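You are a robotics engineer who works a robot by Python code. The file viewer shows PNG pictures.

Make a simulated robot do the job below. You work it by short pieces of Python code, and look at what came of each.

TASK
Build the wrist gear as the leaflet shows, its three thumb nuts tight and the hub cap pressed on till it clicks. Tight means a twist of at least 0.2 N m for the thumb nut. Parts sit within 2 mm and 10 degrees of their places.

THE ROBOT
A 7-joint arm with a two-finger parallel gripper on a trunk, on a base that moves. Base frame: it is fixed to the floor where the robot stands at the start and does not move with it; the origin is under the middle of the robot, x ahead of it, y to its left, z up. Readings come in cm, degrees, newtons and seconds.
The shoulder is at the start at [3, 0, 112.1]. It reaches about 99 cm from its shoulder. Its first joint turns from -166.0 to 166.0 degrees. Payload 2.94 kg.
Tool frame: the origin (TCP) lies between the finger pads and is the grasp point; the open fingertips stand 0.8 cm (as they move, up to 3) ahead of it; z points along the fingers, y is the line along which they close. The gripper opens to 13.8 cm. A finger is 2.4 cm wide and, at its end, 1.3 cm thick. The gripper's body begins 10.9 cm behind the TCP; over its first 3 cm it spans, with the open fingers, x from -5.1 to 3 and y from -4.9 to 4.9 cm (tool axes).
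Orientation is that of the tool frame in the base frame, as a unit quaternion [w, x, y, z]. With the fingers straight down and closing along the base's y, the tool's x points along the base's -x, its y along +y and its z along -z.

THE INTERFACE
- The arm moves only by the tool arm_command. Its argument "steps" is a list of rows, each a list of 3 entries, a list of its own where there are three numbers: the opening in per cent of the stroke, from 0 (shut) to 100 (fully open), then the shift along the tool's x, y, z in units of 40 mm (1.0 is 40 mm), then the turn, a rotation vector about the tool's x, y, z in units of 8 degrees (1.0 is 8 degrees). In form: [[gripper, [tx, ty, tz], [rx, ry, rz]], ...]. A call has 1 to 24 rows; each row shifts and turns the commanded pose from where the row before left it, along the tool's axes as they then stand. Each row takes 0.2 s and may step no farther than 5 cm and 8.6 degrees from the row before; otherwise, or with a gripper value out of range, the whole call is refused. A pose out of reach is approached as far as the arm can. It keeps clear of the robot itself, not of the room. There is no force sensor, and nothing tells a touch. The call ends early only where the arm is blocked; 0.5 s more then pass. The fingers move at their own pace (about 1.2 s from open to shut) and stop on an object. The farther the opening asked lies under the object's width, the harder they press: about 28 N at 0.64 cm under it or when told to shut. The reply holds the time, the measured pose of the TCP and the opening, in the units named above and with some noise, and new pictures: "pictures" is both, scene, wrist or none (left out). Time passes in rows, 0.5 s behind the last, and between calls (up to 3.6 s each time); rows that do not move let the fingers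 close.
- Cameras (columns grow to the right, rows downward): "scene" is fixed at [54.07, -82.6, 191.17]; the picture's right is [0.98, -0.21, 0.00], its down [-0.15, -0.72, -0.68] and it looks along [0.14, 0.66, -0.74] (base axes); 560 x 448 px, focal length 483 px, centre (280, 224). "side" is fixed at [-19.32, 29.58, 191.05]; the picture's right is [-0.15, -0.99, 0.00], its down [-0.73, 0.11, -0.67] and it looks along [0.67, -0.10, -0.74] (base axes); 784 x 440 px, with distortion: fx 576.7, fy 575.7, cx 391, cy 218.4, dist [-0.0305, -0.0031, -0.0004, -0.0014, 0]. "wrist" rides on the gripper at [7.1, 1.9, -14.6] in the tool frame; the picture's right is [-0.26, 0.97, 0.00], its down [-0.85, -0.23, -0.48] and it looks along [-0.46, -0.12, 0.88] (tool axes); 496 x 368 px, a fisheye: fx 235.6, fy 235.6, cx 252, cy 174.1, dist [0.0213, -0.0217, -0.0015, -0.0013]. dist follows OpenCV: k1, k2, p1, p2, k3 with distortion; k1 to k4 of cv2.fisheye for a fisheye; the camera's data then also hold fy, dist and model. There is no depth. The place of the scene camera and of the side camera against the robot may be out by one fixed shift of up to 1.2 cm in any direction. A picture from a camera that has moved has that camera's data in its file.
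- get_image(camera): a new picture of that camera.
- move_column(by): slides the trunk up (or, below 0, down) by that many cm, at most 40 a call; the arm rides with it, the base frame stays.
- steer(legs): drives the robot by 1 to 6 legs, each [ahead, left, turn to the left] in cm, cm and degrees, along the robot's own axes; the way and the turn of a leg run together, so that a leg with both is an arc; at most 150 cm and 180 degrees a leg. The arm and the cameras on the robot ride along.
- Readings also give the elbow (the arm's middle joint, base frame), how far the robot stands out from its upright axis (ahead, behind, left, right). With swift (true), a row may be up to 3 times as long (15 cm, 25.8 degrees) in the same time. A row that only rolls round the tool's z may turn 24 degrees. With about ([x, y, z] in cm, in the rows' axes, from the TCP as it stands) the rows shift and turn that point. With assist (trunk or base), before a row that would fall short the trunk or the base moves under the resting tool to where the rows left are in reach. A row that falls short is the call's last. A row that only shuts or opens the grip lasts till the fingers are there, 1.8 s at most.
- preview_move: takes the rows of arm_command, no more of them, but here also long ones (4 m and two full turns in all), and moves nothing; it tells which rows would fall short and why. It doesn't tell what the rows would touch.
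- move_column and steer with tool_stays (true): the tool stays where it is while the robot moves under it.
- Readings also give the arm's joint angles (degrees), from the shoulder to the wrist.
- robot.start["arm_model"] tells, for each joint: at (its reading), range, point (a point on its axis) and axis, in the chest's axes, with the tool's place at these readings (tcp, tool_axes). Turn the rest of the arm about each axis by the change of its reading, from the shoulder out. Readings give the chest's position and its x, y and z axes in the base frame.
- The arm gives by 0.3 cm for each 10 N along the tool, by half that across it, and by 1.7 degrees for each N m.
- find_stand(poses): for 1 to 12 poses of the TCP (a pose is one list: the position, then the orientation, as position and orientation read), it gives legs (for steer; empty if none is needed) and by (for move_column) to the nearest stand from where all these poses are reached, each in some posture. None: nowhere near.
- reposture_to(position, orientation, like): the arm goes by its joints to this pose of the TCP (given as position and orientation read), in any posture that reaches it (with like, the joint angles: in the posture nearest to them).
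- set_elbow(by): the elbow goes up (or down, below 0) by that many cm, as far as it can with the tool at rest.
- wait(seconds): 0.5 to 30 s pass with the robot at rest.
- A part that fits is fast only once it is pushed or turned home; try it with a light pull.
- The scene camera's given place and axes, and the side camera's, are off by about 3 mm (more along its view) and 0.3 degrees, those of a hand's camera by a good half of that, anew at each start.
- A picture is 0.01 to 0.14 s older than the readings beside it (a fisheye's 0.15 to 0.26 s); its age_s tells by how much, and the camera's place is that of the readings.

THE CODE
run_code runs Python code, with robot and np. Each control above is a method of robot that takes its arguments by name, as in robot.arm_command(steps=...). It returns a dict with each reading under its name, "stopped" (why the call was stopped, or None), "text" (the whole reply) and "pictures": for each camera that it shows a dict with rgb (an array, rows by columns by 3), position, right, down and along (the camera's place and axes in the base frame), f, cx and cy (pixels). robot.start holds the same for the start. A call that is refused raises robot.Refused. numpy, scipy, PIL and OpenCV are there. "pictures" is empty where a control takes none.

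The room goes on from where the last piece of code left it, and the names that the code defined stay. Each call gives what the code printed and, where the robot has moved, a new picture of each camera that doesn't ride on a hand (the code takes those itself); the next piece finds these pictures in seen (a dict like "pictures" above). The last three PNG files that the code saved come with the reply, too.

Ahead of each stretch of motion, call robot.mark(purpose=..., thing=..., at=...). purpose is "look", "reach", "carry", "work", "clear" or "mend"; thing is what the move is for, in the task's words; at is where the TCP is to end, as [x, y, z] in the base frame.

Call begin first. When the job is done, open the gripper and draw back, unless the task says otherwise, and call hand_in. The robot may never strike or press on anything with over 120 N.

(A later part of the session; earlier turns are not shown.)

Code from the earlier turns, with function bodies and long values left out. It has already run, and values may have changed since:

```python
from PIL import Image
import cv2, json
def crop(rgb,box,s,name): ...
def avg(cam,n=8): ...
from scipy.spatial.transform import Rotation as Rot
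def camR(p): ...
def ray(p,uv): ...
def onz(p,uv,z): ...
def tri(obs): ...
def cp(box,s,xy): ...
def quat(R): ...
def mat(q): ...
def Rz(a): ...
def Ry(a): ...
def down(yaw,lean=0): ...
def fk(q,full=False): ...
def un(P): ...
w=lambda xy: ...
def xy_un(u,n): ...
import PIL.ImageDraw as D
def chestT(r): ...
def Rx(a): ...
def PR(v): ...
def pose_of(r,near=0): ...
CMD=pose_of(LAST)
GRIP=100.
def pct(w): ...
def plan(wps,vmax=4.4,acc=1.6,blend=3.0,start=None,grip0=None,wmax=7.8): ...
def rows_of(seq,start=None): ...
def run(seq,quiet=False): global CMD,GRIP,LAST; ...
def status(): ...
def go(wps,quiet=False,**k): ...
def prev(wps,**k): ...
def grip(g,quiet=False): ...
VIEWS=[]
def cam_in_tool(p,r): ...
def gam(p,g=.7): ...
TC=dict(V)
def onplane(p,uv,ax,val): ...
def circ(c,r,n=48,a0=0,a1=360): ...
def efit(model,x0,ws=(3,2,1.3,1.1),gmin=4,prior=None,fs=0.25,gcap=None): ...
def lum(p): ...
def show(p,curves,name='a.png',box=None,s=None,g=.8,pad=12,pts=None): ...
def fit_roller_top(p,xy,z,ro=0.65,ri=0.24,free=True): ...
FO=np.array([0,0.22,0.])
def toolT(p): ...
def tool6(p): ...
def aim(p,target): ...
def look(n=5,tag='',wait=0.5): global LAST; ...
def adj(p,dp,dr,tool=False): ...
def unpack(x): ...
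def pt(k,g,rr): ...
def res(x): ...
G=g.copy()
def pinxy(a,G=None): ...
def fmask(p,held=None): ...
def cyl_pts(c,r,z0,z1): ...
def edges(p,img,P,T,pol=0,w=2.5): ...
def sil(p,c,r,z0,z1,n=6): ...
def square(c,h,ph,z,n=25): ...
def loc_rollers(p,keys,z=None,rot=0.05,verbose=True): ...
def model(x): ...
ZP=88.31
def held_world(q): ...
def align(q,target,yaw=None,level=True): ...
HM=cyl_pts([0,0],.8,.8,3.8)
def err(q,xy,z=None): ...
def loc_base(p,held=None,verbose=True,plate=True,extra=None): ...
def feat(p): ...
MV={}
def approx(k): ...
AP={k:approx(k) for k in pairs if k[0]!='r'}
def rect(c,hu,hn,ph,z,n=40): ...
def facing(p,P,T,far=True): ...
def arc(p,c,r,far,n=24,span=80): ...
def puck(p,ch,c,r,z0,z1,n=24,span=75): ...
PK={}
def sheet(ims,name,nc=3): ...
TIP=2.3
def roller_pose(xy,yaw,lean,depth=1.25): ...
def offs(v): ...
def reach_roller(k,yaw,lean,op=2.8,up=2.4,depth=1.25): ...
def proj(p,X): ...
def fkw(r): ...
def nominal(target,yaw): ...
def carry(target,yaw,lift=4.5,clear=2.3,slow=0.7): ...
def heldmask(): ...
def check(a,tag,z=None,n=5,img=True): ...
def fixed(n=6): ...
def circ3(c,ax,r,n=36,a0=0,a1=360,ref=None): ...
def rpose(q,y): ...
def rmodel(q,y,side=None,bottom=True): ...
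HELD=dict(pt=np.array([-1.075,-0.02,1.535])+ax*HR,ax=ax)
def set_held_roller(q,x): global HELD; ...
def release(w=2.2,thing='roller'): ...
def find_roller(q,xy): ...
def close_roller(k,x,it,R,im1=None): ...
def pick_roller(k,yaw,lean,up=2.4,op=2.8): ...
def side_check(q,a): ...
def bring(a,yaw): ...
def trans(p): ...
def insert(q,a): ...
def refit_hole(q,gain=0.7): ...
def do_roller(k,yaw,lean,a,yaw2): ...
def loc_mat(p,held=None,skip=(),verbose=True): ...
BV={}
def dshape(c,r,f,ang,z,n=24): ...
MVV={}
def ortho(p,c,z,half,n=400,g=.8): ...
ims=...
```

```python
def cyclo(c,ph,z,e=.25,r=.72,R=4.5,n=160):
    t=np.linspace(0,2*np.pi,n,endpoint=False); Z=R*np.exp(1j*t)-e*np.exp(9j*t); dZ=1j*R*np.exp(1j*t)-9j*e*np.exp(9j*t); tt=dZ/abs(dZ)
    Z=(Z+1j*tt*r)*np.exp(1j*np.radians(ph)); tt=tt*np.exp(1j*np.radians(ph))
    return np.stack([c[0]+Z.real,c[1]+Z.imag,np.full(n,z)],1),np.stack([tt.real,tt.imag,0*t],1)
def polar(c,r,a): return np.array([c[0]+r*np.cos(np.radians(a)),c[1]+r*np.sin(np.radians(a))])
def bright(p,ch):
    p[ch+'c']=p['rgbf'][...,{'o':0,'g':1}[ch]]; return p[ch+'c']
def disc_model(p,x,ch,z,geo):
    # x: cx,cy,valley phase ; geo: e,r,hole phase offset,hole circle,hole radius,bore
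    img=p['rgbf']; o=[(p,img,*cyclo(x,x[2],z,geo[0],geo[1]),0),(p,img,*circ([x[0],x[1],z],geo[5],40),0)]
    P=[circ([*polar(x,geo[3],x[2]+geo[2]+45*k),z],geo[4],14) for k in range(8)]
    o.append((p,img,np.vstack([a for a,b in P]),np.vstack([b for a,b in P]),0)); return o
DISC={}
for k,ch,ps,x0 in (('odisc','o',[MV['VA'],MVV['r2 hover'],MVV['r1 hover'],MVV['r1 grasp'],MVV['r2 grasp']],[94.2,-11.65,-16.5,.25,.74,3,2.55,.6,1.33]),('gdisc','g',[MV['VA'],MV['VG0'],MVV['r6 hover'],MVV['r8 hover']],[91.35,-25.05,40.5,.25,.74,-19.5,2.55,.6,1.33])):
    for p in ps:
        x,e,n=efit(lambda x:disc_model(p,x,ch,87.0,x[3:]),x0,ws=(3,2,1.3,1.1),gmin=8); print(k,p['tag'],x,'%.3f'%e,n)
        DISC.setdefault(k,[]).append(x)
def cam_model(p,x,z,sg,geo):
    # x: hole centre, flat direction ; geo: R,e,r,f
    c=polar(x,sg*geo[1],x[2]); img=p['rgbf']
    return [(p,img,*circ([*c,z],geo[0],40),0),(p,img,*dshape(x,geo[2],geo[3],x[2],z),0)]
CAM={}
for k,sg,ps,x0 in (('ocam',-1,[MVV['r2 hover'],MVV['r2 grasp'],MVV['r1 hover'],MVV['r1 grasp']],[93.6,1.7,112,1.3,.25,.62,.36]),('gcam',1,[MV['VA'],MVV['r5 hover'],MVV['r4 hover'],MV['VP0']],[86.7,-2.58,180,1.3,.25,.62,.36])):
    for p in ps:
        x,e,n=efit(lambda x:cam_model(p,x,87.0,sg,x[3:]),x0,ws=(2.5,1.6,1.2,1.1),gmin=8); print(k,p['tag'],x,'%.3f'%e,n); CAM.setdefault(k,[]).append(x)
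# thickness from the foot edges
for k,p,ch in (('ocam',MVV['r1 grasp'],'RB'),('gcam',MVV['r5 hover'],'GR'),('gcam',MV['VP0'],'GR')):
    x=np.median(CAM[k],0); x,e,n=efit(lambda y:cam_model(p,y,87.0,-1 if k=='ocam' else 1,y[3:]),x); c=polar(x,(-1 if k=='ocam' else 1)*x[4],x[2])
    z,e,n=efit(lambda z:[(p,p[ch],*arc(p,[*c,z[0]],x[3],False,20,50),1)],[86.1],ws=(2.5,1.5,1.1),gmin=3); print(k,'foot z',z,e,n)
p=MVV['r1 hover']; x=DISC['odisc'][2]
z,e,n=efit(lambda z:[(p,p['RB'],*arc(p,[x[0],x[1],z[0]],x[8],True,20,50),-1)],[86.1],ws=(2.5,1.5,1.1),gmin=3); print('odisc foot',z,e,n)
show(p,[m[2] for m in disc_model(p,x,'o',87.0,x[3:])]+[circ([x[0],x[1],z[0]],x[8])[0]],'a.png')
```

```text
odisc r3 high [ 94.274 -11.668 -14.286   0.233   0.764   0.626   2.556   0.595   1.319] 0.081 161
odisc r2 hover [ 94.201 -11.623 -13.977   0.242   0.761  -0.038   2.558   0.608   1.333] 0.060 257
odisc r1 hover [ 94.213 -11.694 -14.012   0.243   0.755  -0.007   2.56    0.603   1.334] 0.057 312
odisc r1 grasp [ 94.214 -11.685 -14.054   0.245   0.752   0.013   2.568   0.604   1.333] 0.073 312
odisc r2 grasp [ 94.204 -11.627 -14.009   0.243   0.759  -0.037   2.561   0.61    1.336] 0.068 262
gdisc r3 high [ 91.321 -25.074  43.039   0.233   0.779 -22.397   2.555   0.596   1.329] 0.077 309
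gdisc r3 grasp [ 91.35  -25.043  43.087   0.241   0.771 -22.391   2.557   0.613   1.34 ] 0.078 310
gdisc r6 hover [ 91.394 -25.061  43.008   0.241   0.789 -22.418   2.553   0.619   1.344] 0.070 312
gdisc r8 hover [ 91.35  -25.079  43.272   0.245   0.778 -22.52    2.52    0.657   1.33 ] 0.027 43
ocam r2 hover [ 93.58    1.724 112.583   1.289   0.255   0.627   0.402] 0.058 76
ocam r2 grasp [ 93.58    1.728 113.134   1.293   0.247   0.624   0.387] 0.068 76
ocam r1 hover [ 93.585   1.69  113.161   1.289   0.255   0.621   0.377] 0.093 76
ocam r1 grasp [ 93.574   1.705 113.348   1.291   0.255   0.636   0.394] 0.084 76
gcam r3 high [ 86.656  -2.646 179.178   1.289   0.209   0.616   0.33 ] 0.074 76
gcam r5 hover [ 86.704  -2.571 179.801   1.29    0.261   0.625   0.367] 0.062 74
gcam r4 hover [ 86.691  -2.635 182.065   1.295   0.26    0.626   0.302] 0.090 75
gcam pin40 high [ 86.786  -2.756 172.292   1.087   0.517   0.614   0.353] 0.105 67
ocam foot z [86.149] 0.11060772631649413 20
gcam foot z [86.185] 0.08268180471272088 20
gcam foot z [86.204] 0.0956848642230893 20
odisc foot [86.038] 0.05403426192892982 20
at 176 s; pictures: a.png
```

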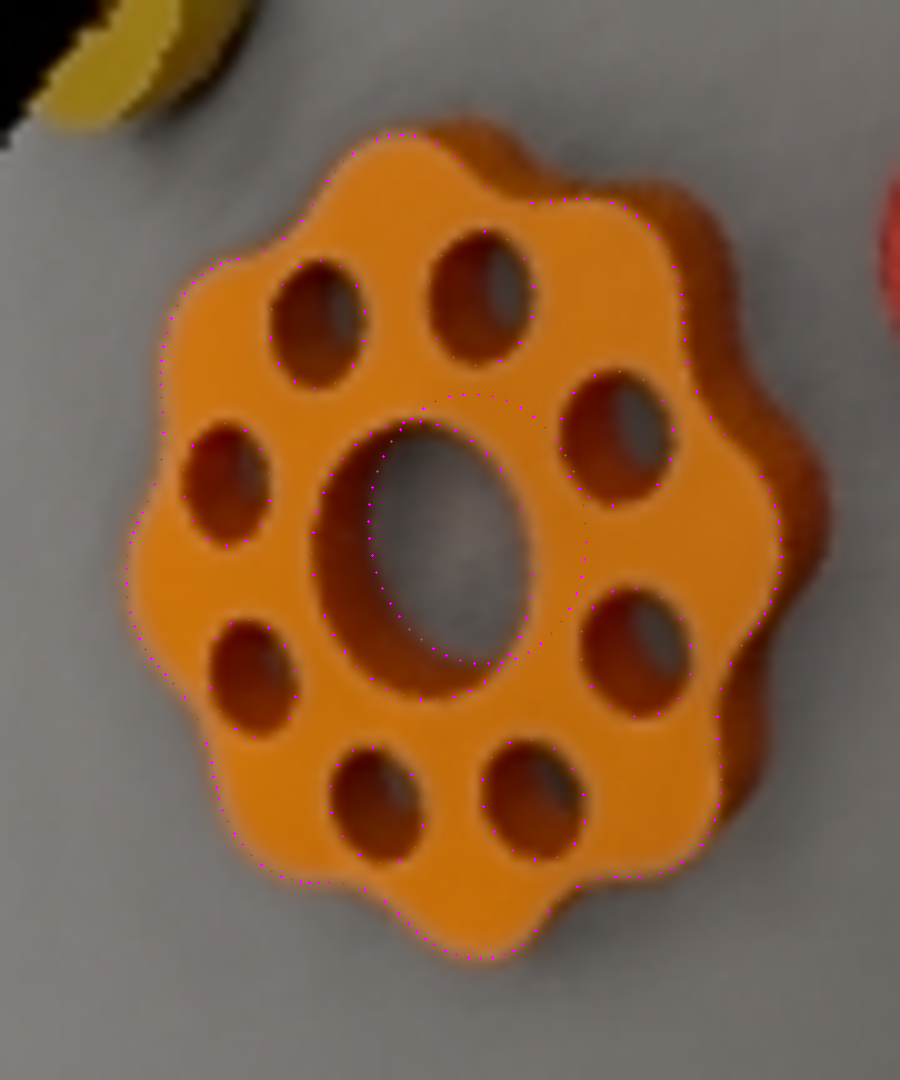

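```python
ZM=86.1; ZC=87.0; TH=0.9; CG=[1.29,.25,.625,.385]; LEFT=[]
def nomask(q): p=dict(q); p.pop('mask',None); return p
def find_cam(q,x0,sg,z=None,ws=(3,2,1.3,1.1)):
    z=ZC if z is None else z
    return efit(lambda x:cam_model(q,x,z,sg,CG),x0,ws=ws,gmin=6)
def tmask(q,held=None):
    """tight finger mask"""
    w=q['r']['gripper_width']/2; dz=-2.0*(w/6.9)**2; m=np.zeros((368,496),np.uint8)
    for sg in (1,-1):
        lv=[(2.3+dz,w,w+1.3,1.2),(-0.6+dz,w,w+1.3,1.2),(-1.5+dz,w+.05,w+1.9,1.5),(-4.5+dz,w+.15,w+2.4,1.6),(-6+dz,w+.7,w+2.6,1.6),(-10.5,2,max(3.6,w*.8),1.6)]
        for a,b in zip(lv[:-1],lv[1:]):
            u=proj(TC,np.array([(sx*l[3],sg*y,l[0]) for l in (a,b) for y in l[1:3] for sx in (1,-1)])+FO); cv2.fillConvexPoly(m,cv2.convexHull(np.int32(np.round(u))),1)
    cv2.fillPoly(m,[np.int32([(60,368),(84,300),(148,296),(340,270),(430,253),(496,320),(496,368)])],1)
    p=dict(q); p['mask']=cv2.dilate(m,np.ones((3,3),np.uint8))>0; return p
def reach(v,op,up,thing,rise=4.2):
    t=v+offs(v)+[0,0,up,0,0,0]; a=CMD.copy(); a[2]+=rise
    mid=a+(t-a)*.3; mid[2]=max(a[2]+1.2,t[2]+2); b=a+(t-a)*.9; b[2]=t[2]+2
    robot.mark(purpose='reach',thing=thing,at=[*map(float,v[:3])])
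    return [(a,None,2.0),(mid,pct(op)),(b,),(t,None,2.0)]
XO=np.array([93.58,1.71,113.0]); c=polar(XO,-.25,XO[2])
release()
wps=reach(np.r_[c,ZM+.2+TIP,15,0,0],4.2,1.9,'orange cam'); prev(wps); go(wps)
V=look(5,'ocam hover'); q=loc_mat(V); x,e,n=find_cam(tmask(q),XO,-1); print(x,e,n,tool6(q))
show(q,[m[2] for m in cam_model(q,x,ZC,-1,CG)],box=(205,100,305,200))
```

```text
13 rows; every row is in reach
t 179.8 meas [93.96   1.07  90.63  15.06  -0.129 -0.099] err [ 0.082 -0.31  -0.092  0.06  -0.129 -0.099] w 4.14 q [-10.5, 74.5, 62.0, 43.1, 121.1, -83.5, -146.8] chest [31.57, -32.49, 111.93]
loc_mat [-0.038  0.013 -0.113] med 0.212 n 207
[ 93.617   1.713 112.788] 0.07612045749709231 76 [93.763  1.485 90.592 14.817  0.111 -0.148]
at 180 s; pictures: scene, side, a.png
```

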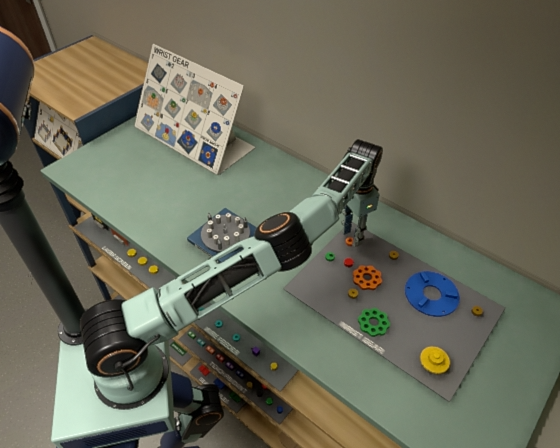

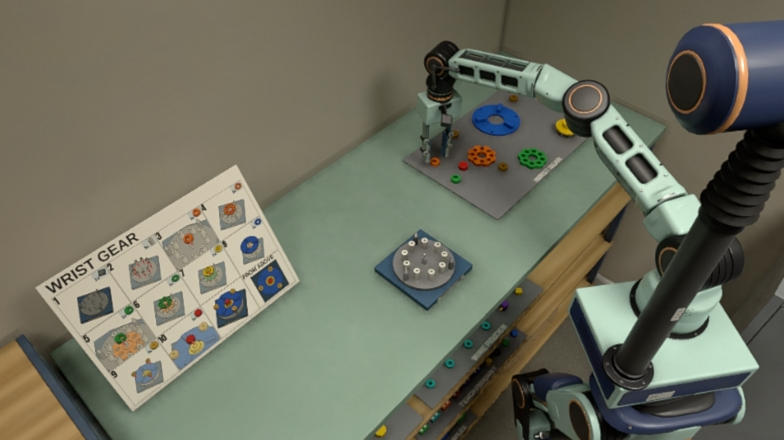

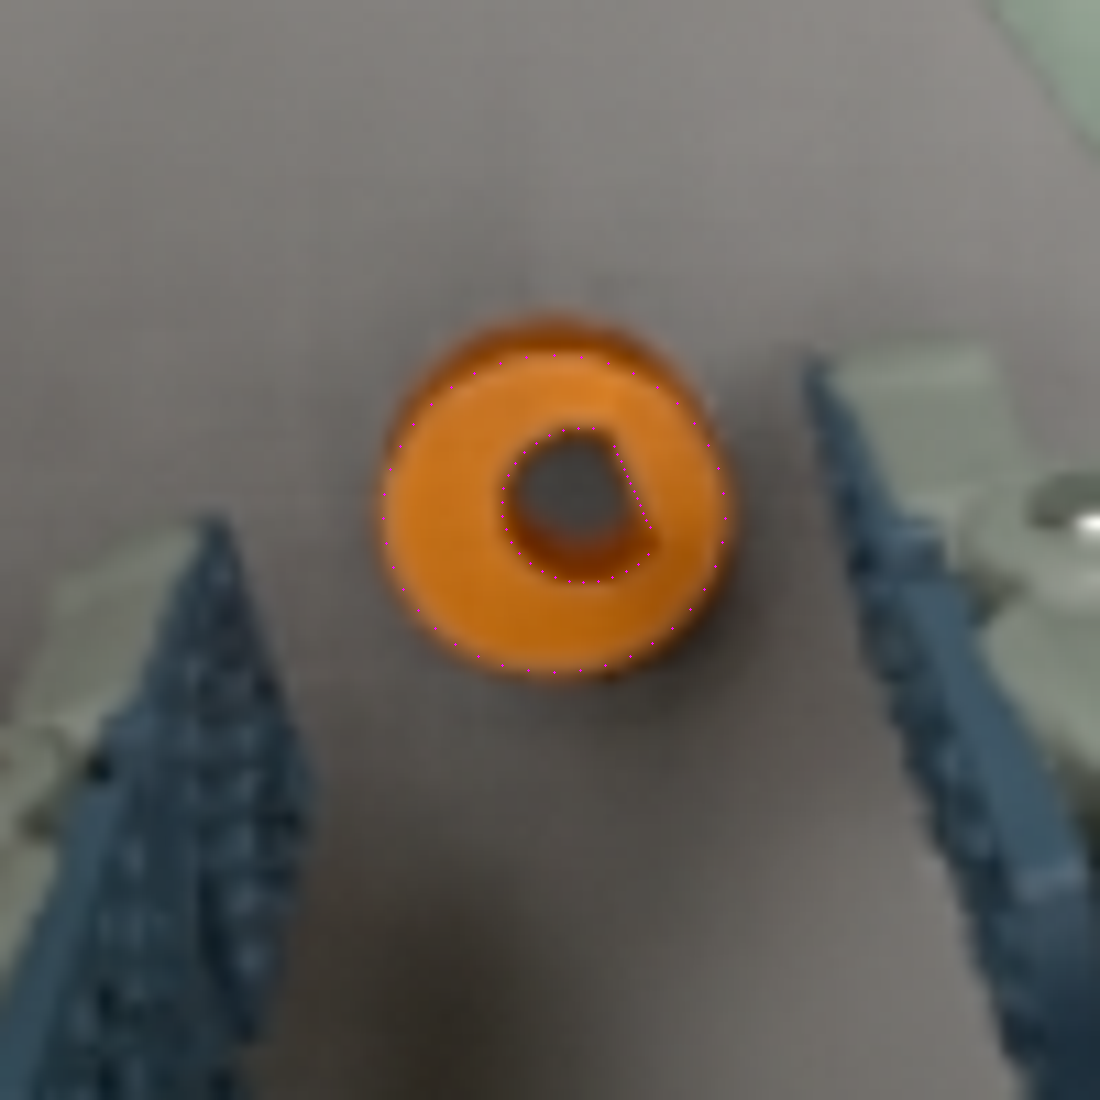

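```python
def set_held(q,xy,ang,ztop,th):
    global HELD
    tp,R=toolT(q); ax=R.T@[0,0,-1]; d=R.T@[np.cos(np.radians(ang)),np.sin(np.radians(ang)),0]
    HELD=dict(pt=R.T@(np.r_[xy[:2],ztop-th]-tp),ax=ax,dir=d,th=th); print('held',HELD)
def held_ang(q):
    d=toolT(q)[1]@HELD['dir']; return np.degrees(np.arctan2(d[1],d[0]))
def wrap(a,m=360): return (a+m/2)%m-m/2
def grab_cam(q,x,sg,yaw):
    c=polar(x,sg*.25,x[2]); t=aim(q,np.r_[c,ZM+.22+TIP,yaw,0,0])+0.5*trans(q)
    go([(t+[0,0,1.0,0,0,0],),(t,None,0.5)],blend=.5,quiet=True)
    run([(CMD.copy(),pct(2.0))])
    V=look(8,'cam held'); q=loc_mat(V,cyl_pts([0,0],1.4,1.4,2.7)); x,e,n=find_cam(tmask(q),x,sg); print(x,e,n,tool6(q),V['r']['position'])
    set_held(q,x,x[2],ZC,TH); tp,R=toolT(q); print('centre in tool',R.T@(np.r_[polar(x,sg*.25,x[2]),ZC]-tp))
    show(q,[m[2] for m in cam_model(q,x,ZC,sg,CG)],box=(210,115,300,205)); return q,x
q,x=grab_cam(q,x,-1,15)
```

```text
t 182.6 meas [93.96   1.21  88.75  15.06  -0.015 -0.114] err [ 0.075 -0.067 -0.    -0.123  0.096 -0.262] w 2.62 q [-10.1, 75.7, 61.6, 44.3, 120.4, -81.6, -146.0] chest [31.57, -32.49, 111.93]
loc_mat [-0.211 -0.027 -0.033] med 0.240 n 164
[ 93.612   1.678 111.578] 0.07577826535886532 63 [93.718  1.484 88.683 14.84   0.166 -0.058] [93.96, 1.21, 88.75]
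held {'pt': array([0.06 , 0.217, 2.583]), 'ax': array([0.003, 0.001, 1.   ]), 'dir': array([ 0.117,  0.993, -0.001]), 'th': 0.9}
centre in tool [ 0.028 -0.032  1.683]
at 183 s; pictures: scene, side, a.png
```

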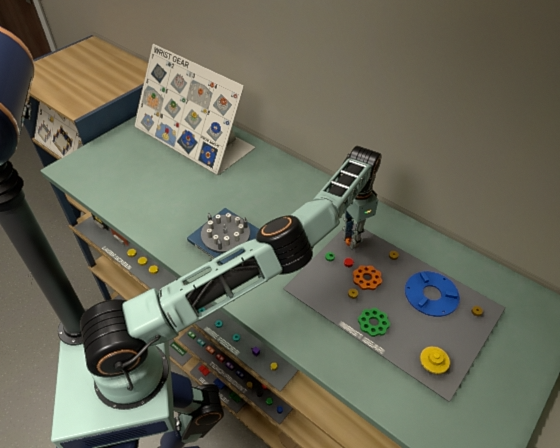

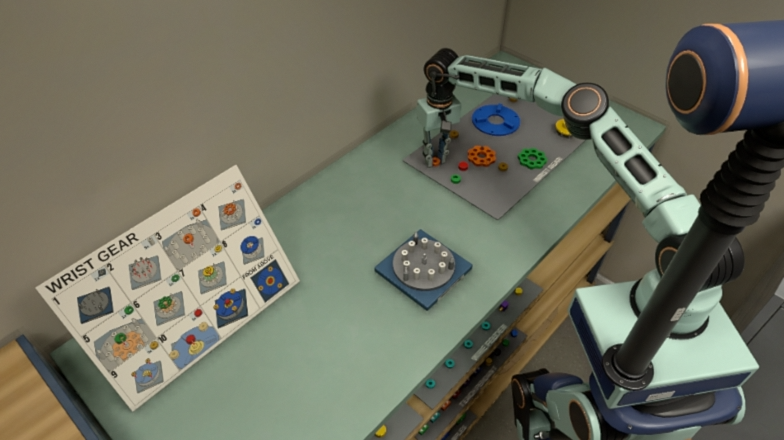

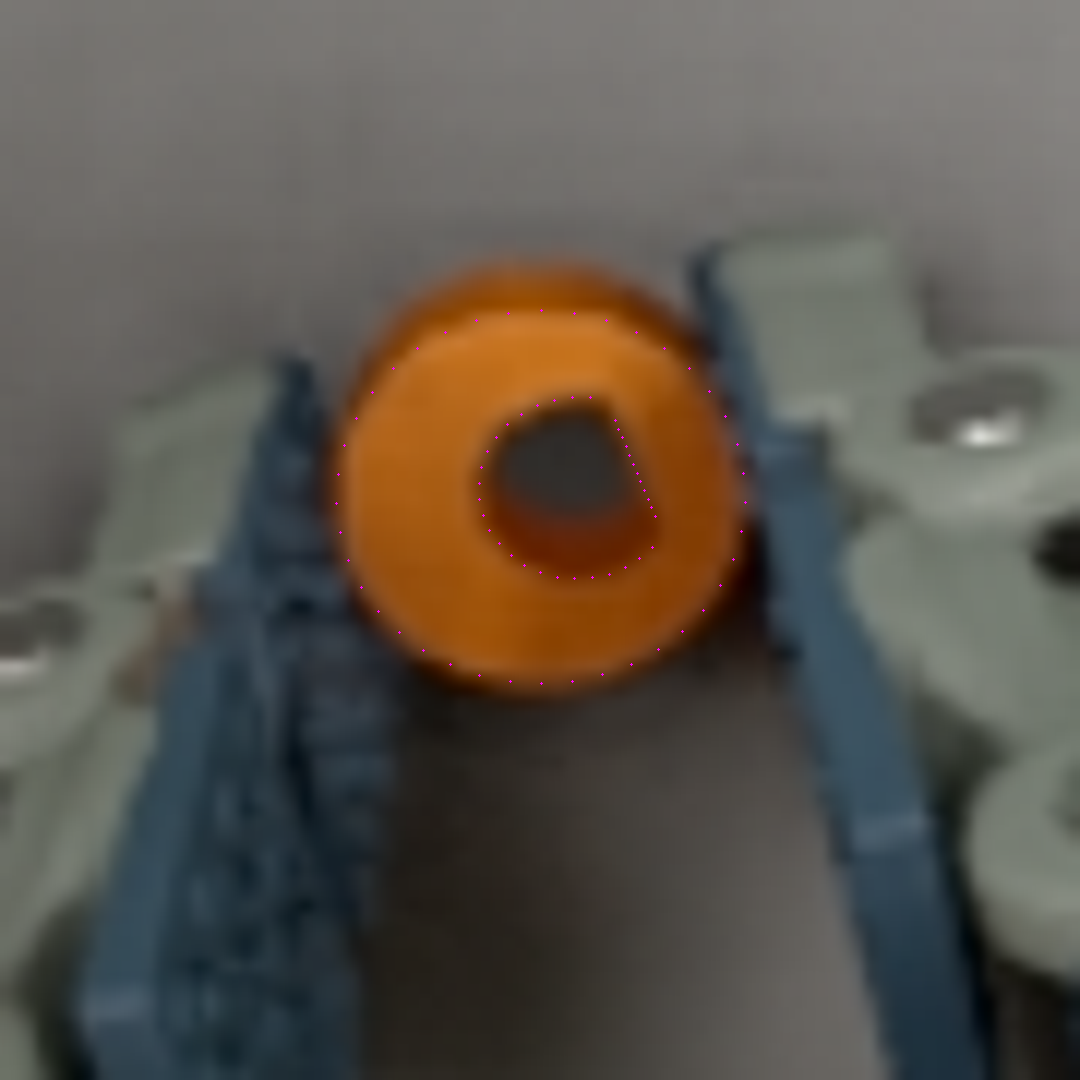

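```python
def turn_held(da):
    HELD['dir']=Rot.from_rotvec(-np.array(HELD['ax'])*np.radians(da)).as_matrix()@HELD['dir']
turn_held(0.7); print(held_ang(q))
FLAT=G[2]+180; ZS=91.6; ZD=90.2
BOFF=np.array([0.1,0.13,0.05,0,0.05,-0.05])
CAMM=cyl_pts([0,0],1.45,1.4,2.8)
def check_cam(tag,sg,z,n=5,refit=True):
    V=look(n,tag); q=loc_base(V,CAMM); b,ax=held_world(q); ang=held_ang(q); top=b-ax*TH
    x,e,n=find_cam(tmask(q),[top[0],top[1],ang],sg,top[2],ws=(2,1.3,1.1))
    print(tag,'err',b-[*G[:2],z],'ang',wrap(ang-FLAT),'tilt',np.degrees(ax[:2]),'| seen shift',x[:2]-top[:2],wrap(x[2]-ang),'%.2f'%e,n,'trans',trans(q)[:2])
    q['im']=show(q,[m[2] for m in cam_model(q,[*top[:2],ang],top[2],sg,CG)]+[dshape(G,.58,.34,FLAT,ZD)[0]],box=(210,110,300,200))
    return q,b-[*G[:2],z]
yaw=tool6(q)[3]+wrap(FLAT-held_ang(q))
wps=carry([*G[:2],ZS+.45],yaw,lift=4.5); prev(wps)
robot.mark(purpose='carry',thing='orange cam',at=[*map(float,wps[-1][0][:3]-[0,0,3.7])])
go(wps)
q,e=check_cam('ocam over',-1,ZS,8)
```

```text
112.27764581543494
15 rows; every row is in reach
t 186.5 meas [59.44  10.58  94.52  30.852 -0.03  -0.11 ] err [-0.098 -0.138 -0.163 -0.094 -0.247 -0.002] w 2.62 q [-12.8, 52.9, 70.8, 100.2, 125.9, -68.7, -111.1] chest [31.57, -32.44, 111.89]
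loc_base [ 0.02  -0.106  0.123] med 0.106 n 178
ocam over err [ 0.054 -0.037  0.477] ang -0.20105216112219182 tilt [-0.091 -0.1  ] | seen shift [-0.003 -0.005] -0.8006274608079593 0.15 63 trans [ 0.013 -0.039]
at 187 s; pictures: scene, side, a.png
```

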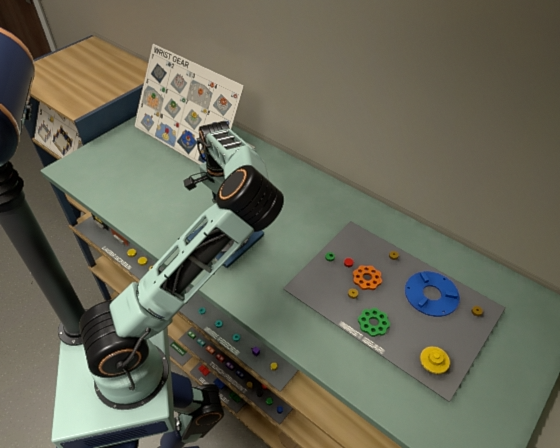

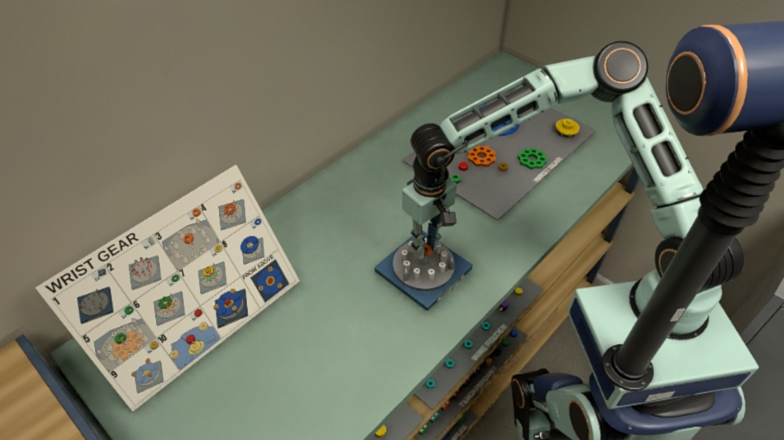

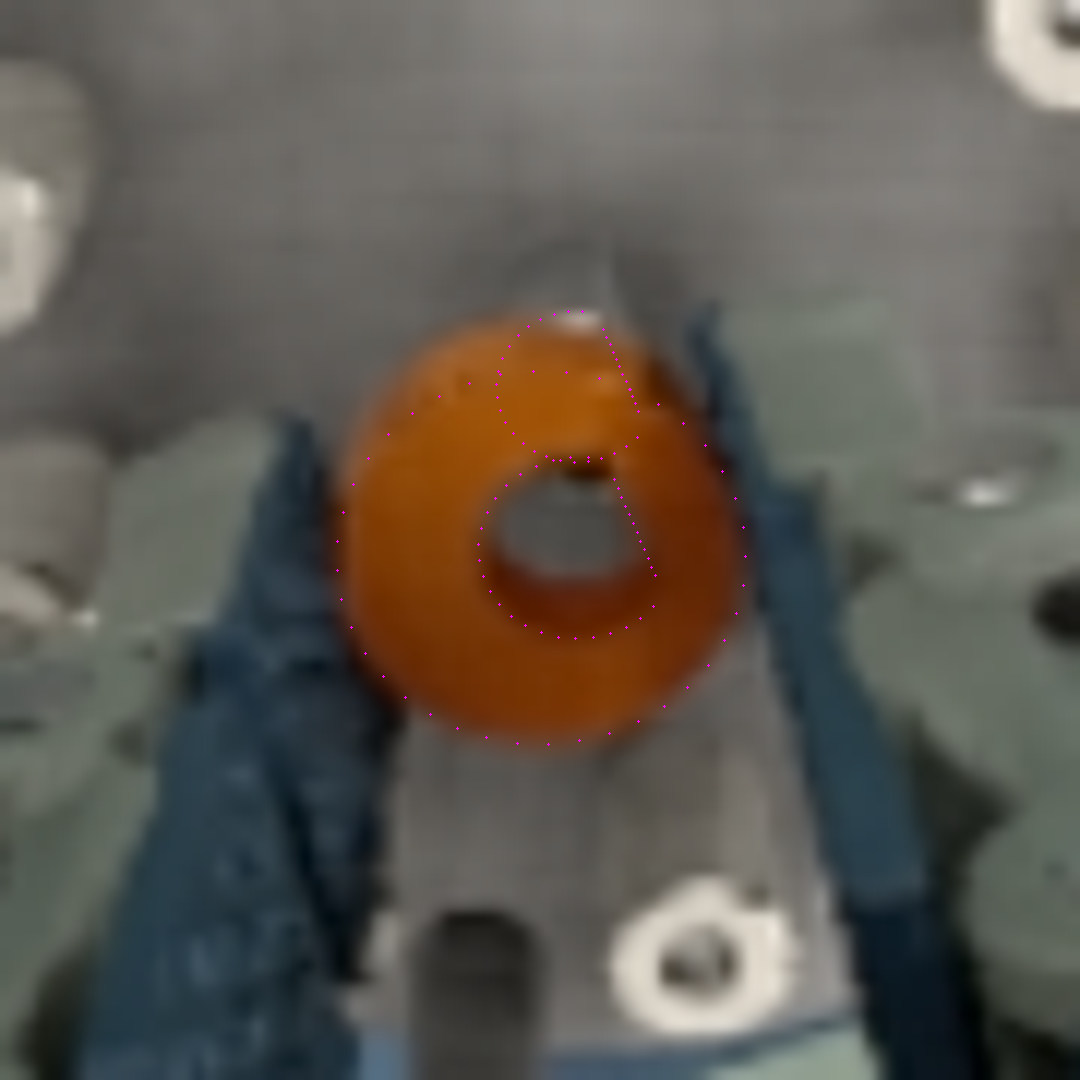

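```python
def step(q,xy,z,gain=.7,speed=.4,yaw=None,level=False,tr=.2):
    t=align(q,[*xy,z],yaw=yaw,level=level); t[:2]=CMD[:2]+gain*(t[:2]-CMD[:2])+tr*trans(q)[:2]; go([(t,None,speed)],quiet=True)
step(q,G[:2],ZD+.2,gain=.9,speed=.45,yaw=0.5)
q,e=check_cam('ocam pilot',-1,ZD,4); im1=q['im']
if np.hypot(*e[:2])<.1:
    step(q,G[:2],ZD-.45,gain=.6,speed=.22)
    q,e=check_cam('ocam touch',-1,ZD,4); sheet([im1.resize((600,600)),q['im'].resize((600,600))],'a.png',2)
```

```text
loc_base [-0.082 -0.106  0.093] med 0.119 n 178
ocam pilot err [ 0.014 -0.033  0.184] ang 0.247821920457568 tilt [0.18  0.004] | seen shift [-0.001  0.002] 0.8573526030967002 0.10 58 trans [ 0.024 -0.049]
loc_base [-0.031 -0.067  0.073] med 0.117 n 175
ocam touch err [ 0.025  0.017 -0.498] ang 0.2818770530371637 tilt [-0.084 -0.242] | seen shift [ 0.025 -0.017] -6.628667375197324 0.26 61 trans [ 0.014 -0.047]
at 190 s; pictures: scene, side, a.png
```

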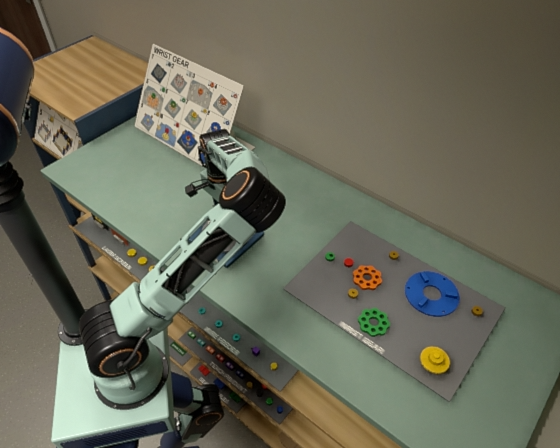

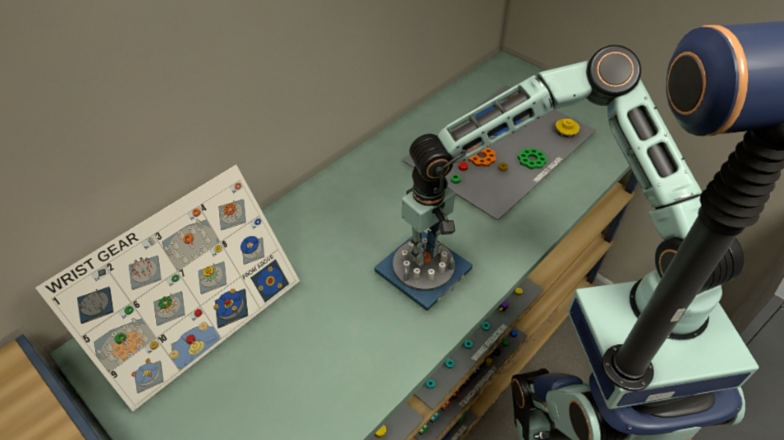

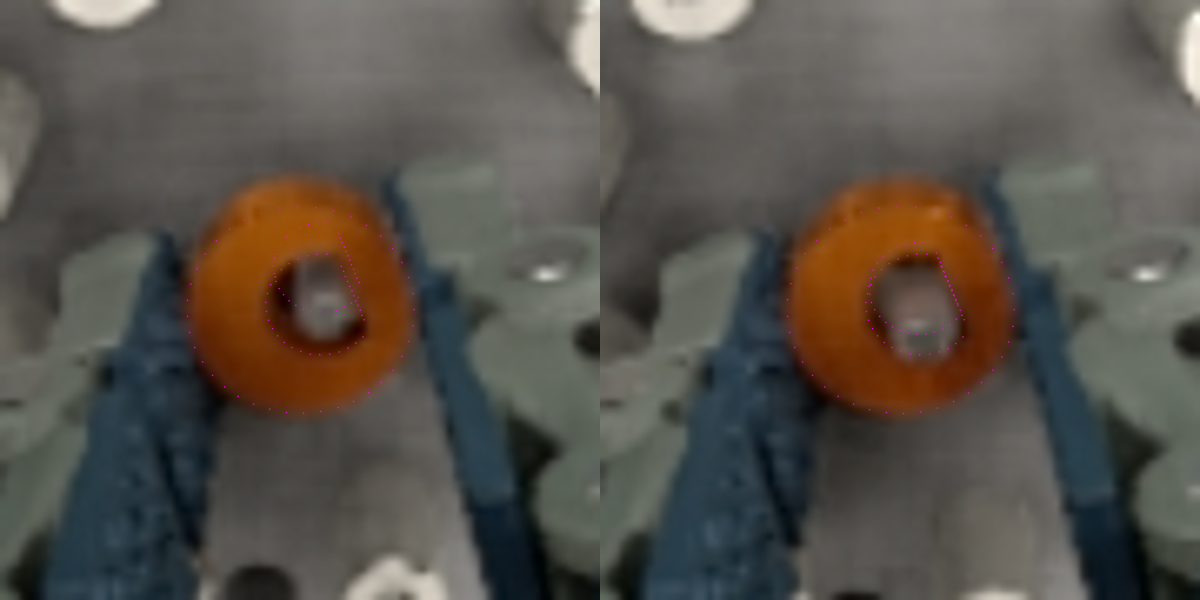

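```python
step(q,G[:2],ZP-.08,gain=.4,speed=.5,tr=0)
q,e=check_cam('ocam seat',-1,ZP,4); status()
```

```text
loc_base [-0.025 -0.111  0.124] med 0.120 n 167
ocam seat err [0.026 0.001 0.083] ang 0.2084030434447186 tilt [0.057 0.047] | seen shift [ 0.009 -0.011] 3.464238218881178 0.21 52 trans [ 0.06  -0.044]
t 191.6 meas [59.51  10.62  90.87  31.324  0.221 -0.062] err [ 0.03  -0.127 -0.029 -0.121  0.004  0.047] w 2.62 q [-14.2, 55.7, 67.7, 101.5, 122.5, -65.3, -109.5] chest [31.53, -32.48, 111.9]
at 192 s; pictures: scene, side, a.png
```

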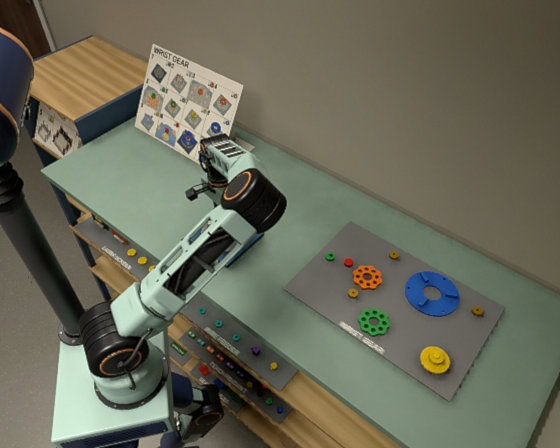

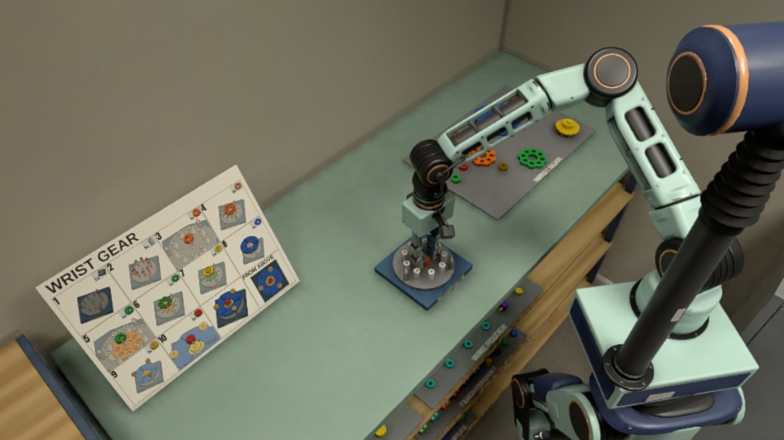

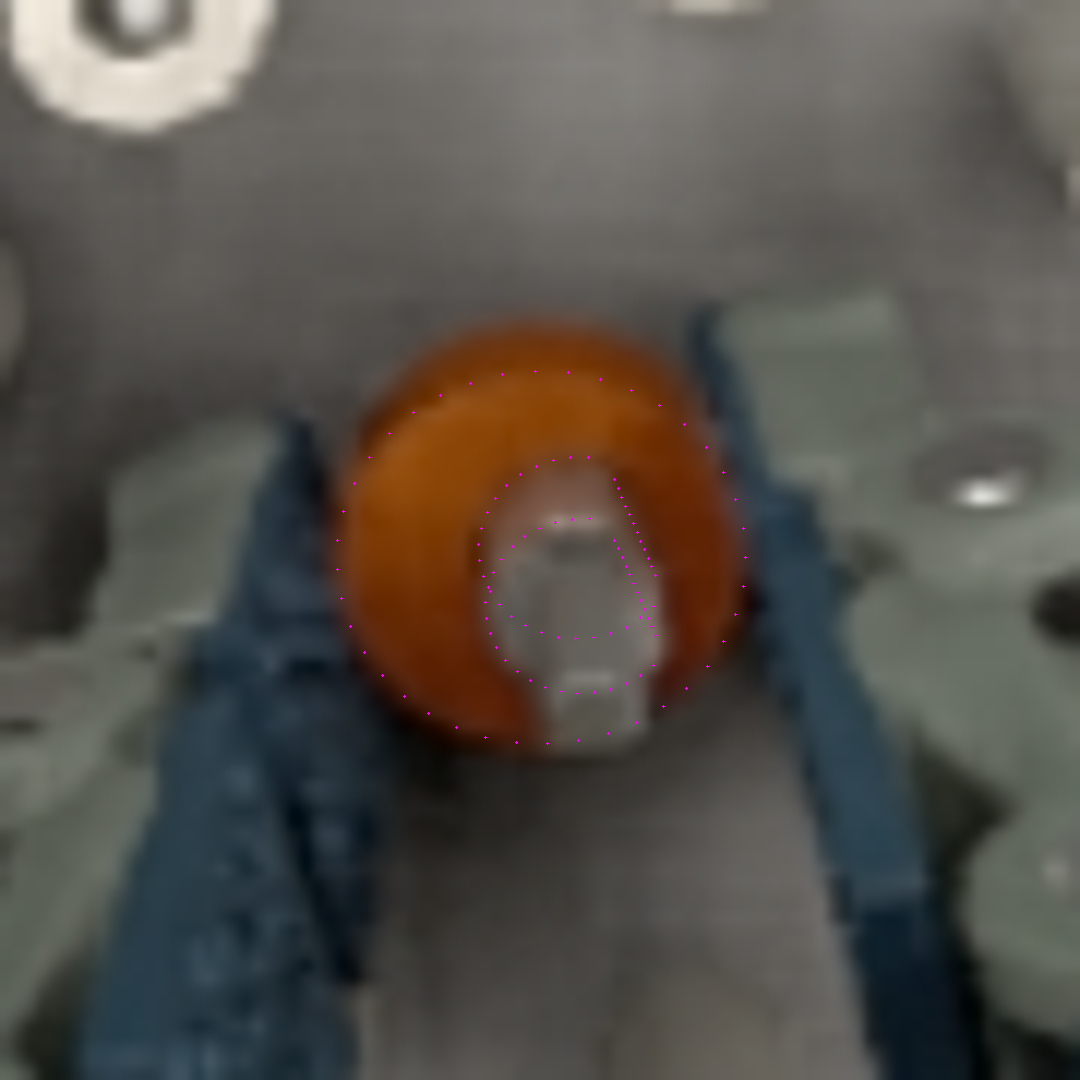

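```python
release(3.2,'orange cam')
XD=np.array([94.21,-11.66,-14.0]); DG={'o':[.245,.76,0,2.555,.605,1.335],'g':[.245,.775,-22.5,2.555,.612,1.335]}
wps=reach(np.r_[XD[:2],ZC-.42+1.95,-14,0,0],9.0,1.5,'orange disc',rise=5.5); prev(wps); go(wps)
V=look(6,'odisc hover'); q=loc_mat(V); qm=tmask(q)
x,e,n=efit(lambda x:disc_model(qm,x,'o',ZC,DG['o']),XD,ws=(3,2,1.3,1.1),gmin=8); print(x,e,n,tool6(q))
show(q,[m[2] for m in disc_model(q,x,'o',ZC,DG['o'])],box=(165,85,345,225),s=8)
```

```text
15 rows; every row is in reach
t 195.8 meas [ 94.36  -11.96   90.12  -14.009  -0.185  -0.369] err [-0.05  -0.2   -0.112 -0.009 -0.185 -0.369] w 8.99 q [8.0, 66.5, 58.1, 64.6, 126.2, -74.8, -121.0] chest [31.57, -32.49, 112.08]
loc_mat [-0.216  0.03  -0.013] med 0.182 n 140
[ 94.184 -11.581 -13.926] 0.10580590982649972 312 [ 94.226 -11.619  90.086 -14.085  -0.108  -0.316]
at 196 s; pictures: scene, side, a.png
```

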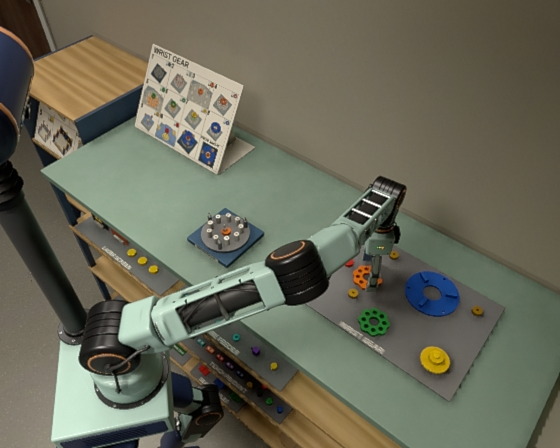

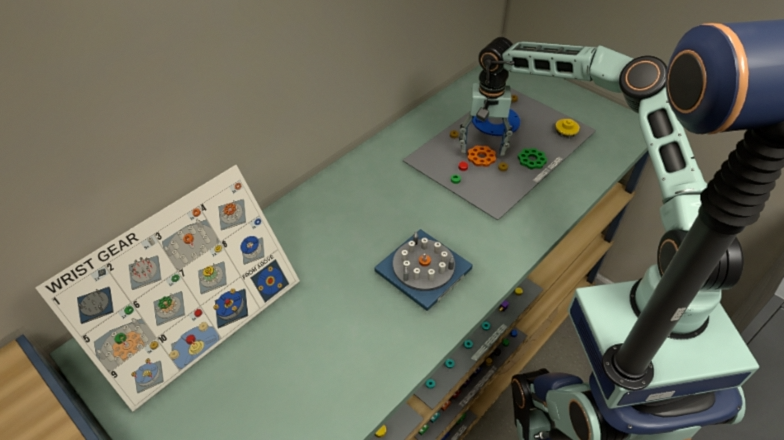

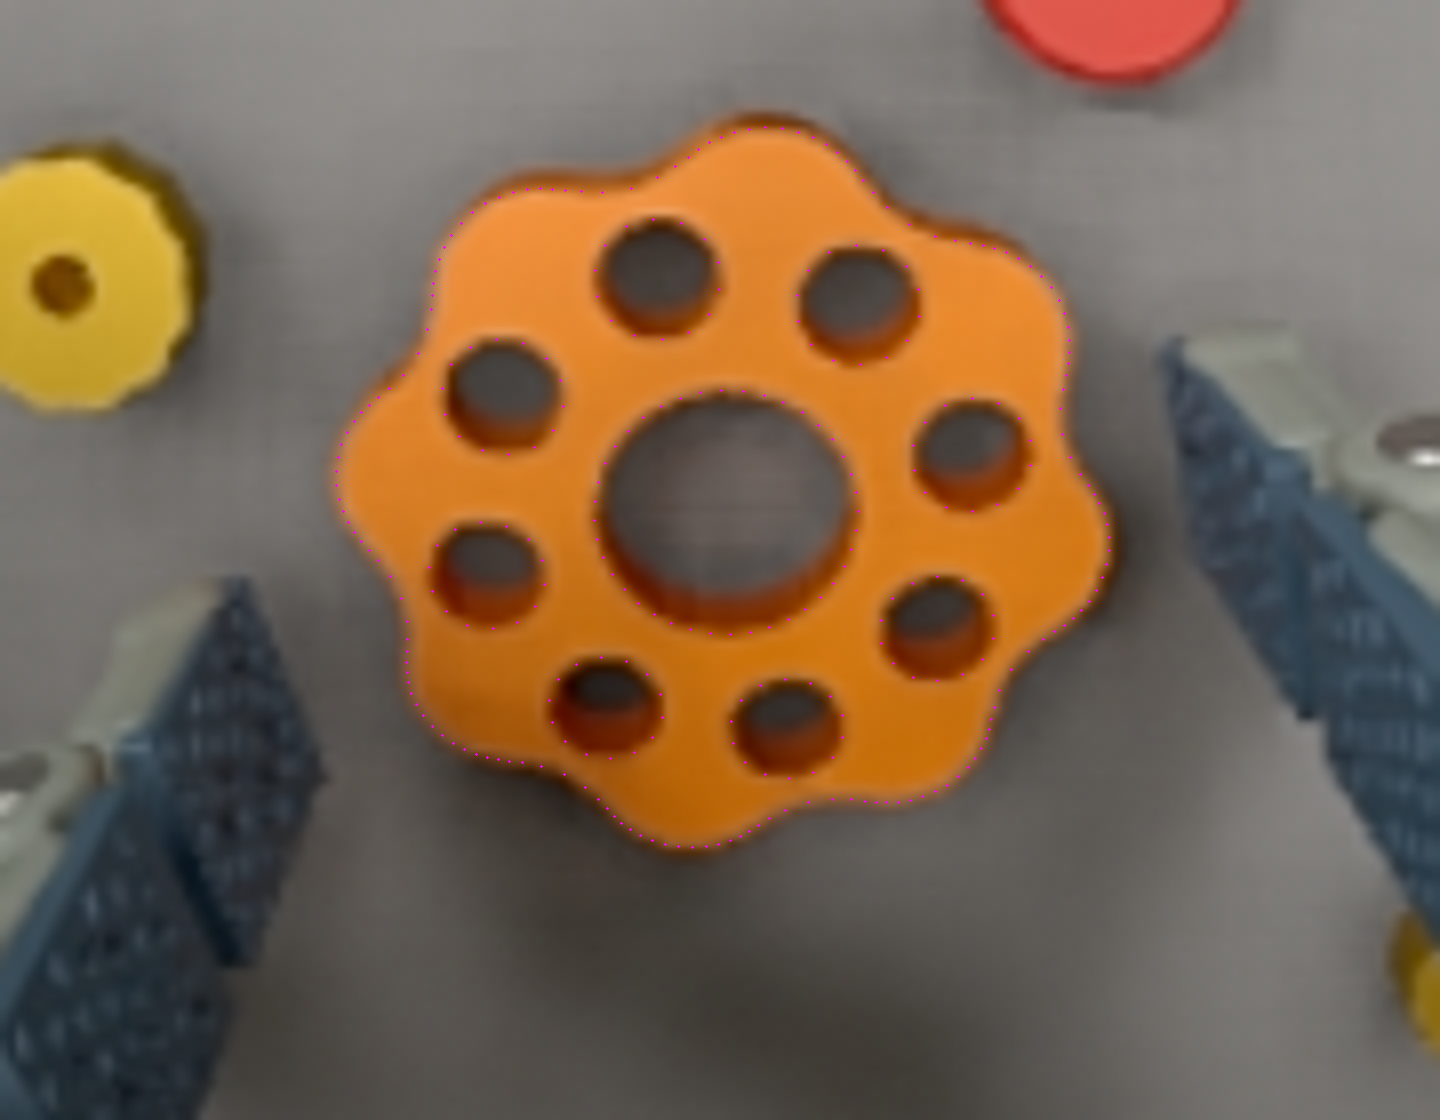

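```python
for w_,bx,s_,Ln,Rn,Lf in [(1.37,(215,120),13,(365,297),(588,236),None),(2.62,(210,115),12,(305,358),(693,255),None),(3.35,(195,115),10,(325,314),(814,186),(425,625)),(4.14,(205,100),11,(225,517),(803,370),(318,780)),(8.99,(165,85),8,(243,578),(1163,352),(326,778)),(13.81,(0,0),2.5,(409,435),(870,320),(437,497))]:
    a=onplane(TC,cp(bx,s_,Ln),0,1.2); b=onplane(TC,cp(bx,s_,Rn),0,1.2)
    print(w_,a,b,'width',b[1]-a[1], onplane(TC,cp(bx,s_,Lf),0,-1.2) if Lf else '')
```

```text
1.37 [ 1.2   -0.438  2.131] [1.2   0.904 2.209] width 1.3420063689392103 
2.62 [ 1.2   -1.045  2.128] [1.2   1.488 2.218] width 2.533271129945547 
3.35 [ 1.2   -1.691  2.24 ] [1.2   2.17  2.337] width 3.861124301604822 [-1.2   -1.558  1.428]
4.14 [ 1.2   -1.856  2.226] [1.2   2.285 2.243] width 4.140967597803737 [-1.2   -1.948  2.737]
8.99 [ 1.2   -4.276  1.747] [1.2   4.663 1.602] width 8.939650434612599 [-1.2   -4.325  1.914]
13.81 [ 1.2   -6.53   0.101] [1.2   7.063 0.166] width 13.59243250644598 [-1.2   -6.749  0.352]
at 196 s; pictures: none, as the robot has not moved
```

```python
def find_disc(q,x0,ch,z,ws=(3,2,1.3,1.1)):
    qm=tmask(q); return efit(lambda x:disc_model(qm,x,ch,z,DG[ch]),x0,ws=ws,gmin=6)
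def dmask(): return cyl_pts([0,0],4.1,1.5,2.6)
def grab_disc(q,x,ch,yaw):
    t=aim(q,np.r_[x[:2],ZC-.42+2.0,yaw,0,0])+0.5*trans(q)
    go([(t+[0,0,.7,0,0,0],),(t,None,0.35)],blend=.4,quiet=True)
    V=look(4,'disc grasp'); q=loc_mat(V,dmask()); x,e,n=find_disc(q,x,ch,ZC); tp,R=toolT(q); it=R.T@(np.r_[x[:2],ZC]-tp); print('in tool',it,'angle',wrap(x[2]-tool6(q)[3],45),tool6(q))
    t=CMD.copy(); seq=[]
    d=it-[0,0,1.58]
    if np.abs(d).max()>.1: t[:3]+=R@d*.75; seq=[(t,GRIP),(t,GRIP)]
    run(seq+[(t,pct(6.8))])
    V=look(8,'disc held'); q=loc_mat(V,dmask())
    qm=tmask(q); x,e,n=find_disc(q,x,ch,ZC); print(x,e,n,tool6(q),V['r']['position'])
    y,e,n=efit(lambda y:disc_model(qm,y,ch,y[3],DG[ch]),np.r_[x,ZC],ws=(1.3,1.1),gmin=6); print('free z',y,e,n)
    set_held(q,x,x[2],ZC,TH)
    show(q,[m[2] for m in disc_model(q,x,ch,ZC,DG[ch])],box=(175,90,335,230),s=8); return q,x
q,x=grab_disc(q,x,'o',x[2])
```

```text
loc_mat [-0.255  0.037 -0.075] med 0.183 n 133
in tool [-0.075  0.041  1.664] angle 0.13229468927879395 [ 94.099 -11.635  88.664 -14.057   0.348   0.297]
t 199.0 meas [ 94.33  -12.03   88.83  -14.137   0.299   0.384] err [-0.066 -0.206  0.103 -0.296  0.191  0.068] w 7.49 q [8.7, 67.0, 57.7, 66.6, 125.3, -72.3, -120.0] chest [31.58, -32.49, 112.08]
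loc_mat [-0.25   0.031 -0.059] med 0.149 n 136
[ 94.169 -11.694 -14.024] 0.09290731393382001 283 [ 94.096 -11.646  88.692 -14.061   0.35    0.319] [94.33, -12.03, 88.83]
free z [ 94.164 -11.692 -14.024  87.015] 0.09350360069131472 283
held {'pt': array([-0.067, -0.043,  2.592]), 'ax': array([ 0.006, -0.006,  1.   ]), 'dir': array([-1.   ,  0.001,  0.006]), 'th': 0.9}
at 200 s; pictures: scene, side, a.png
```

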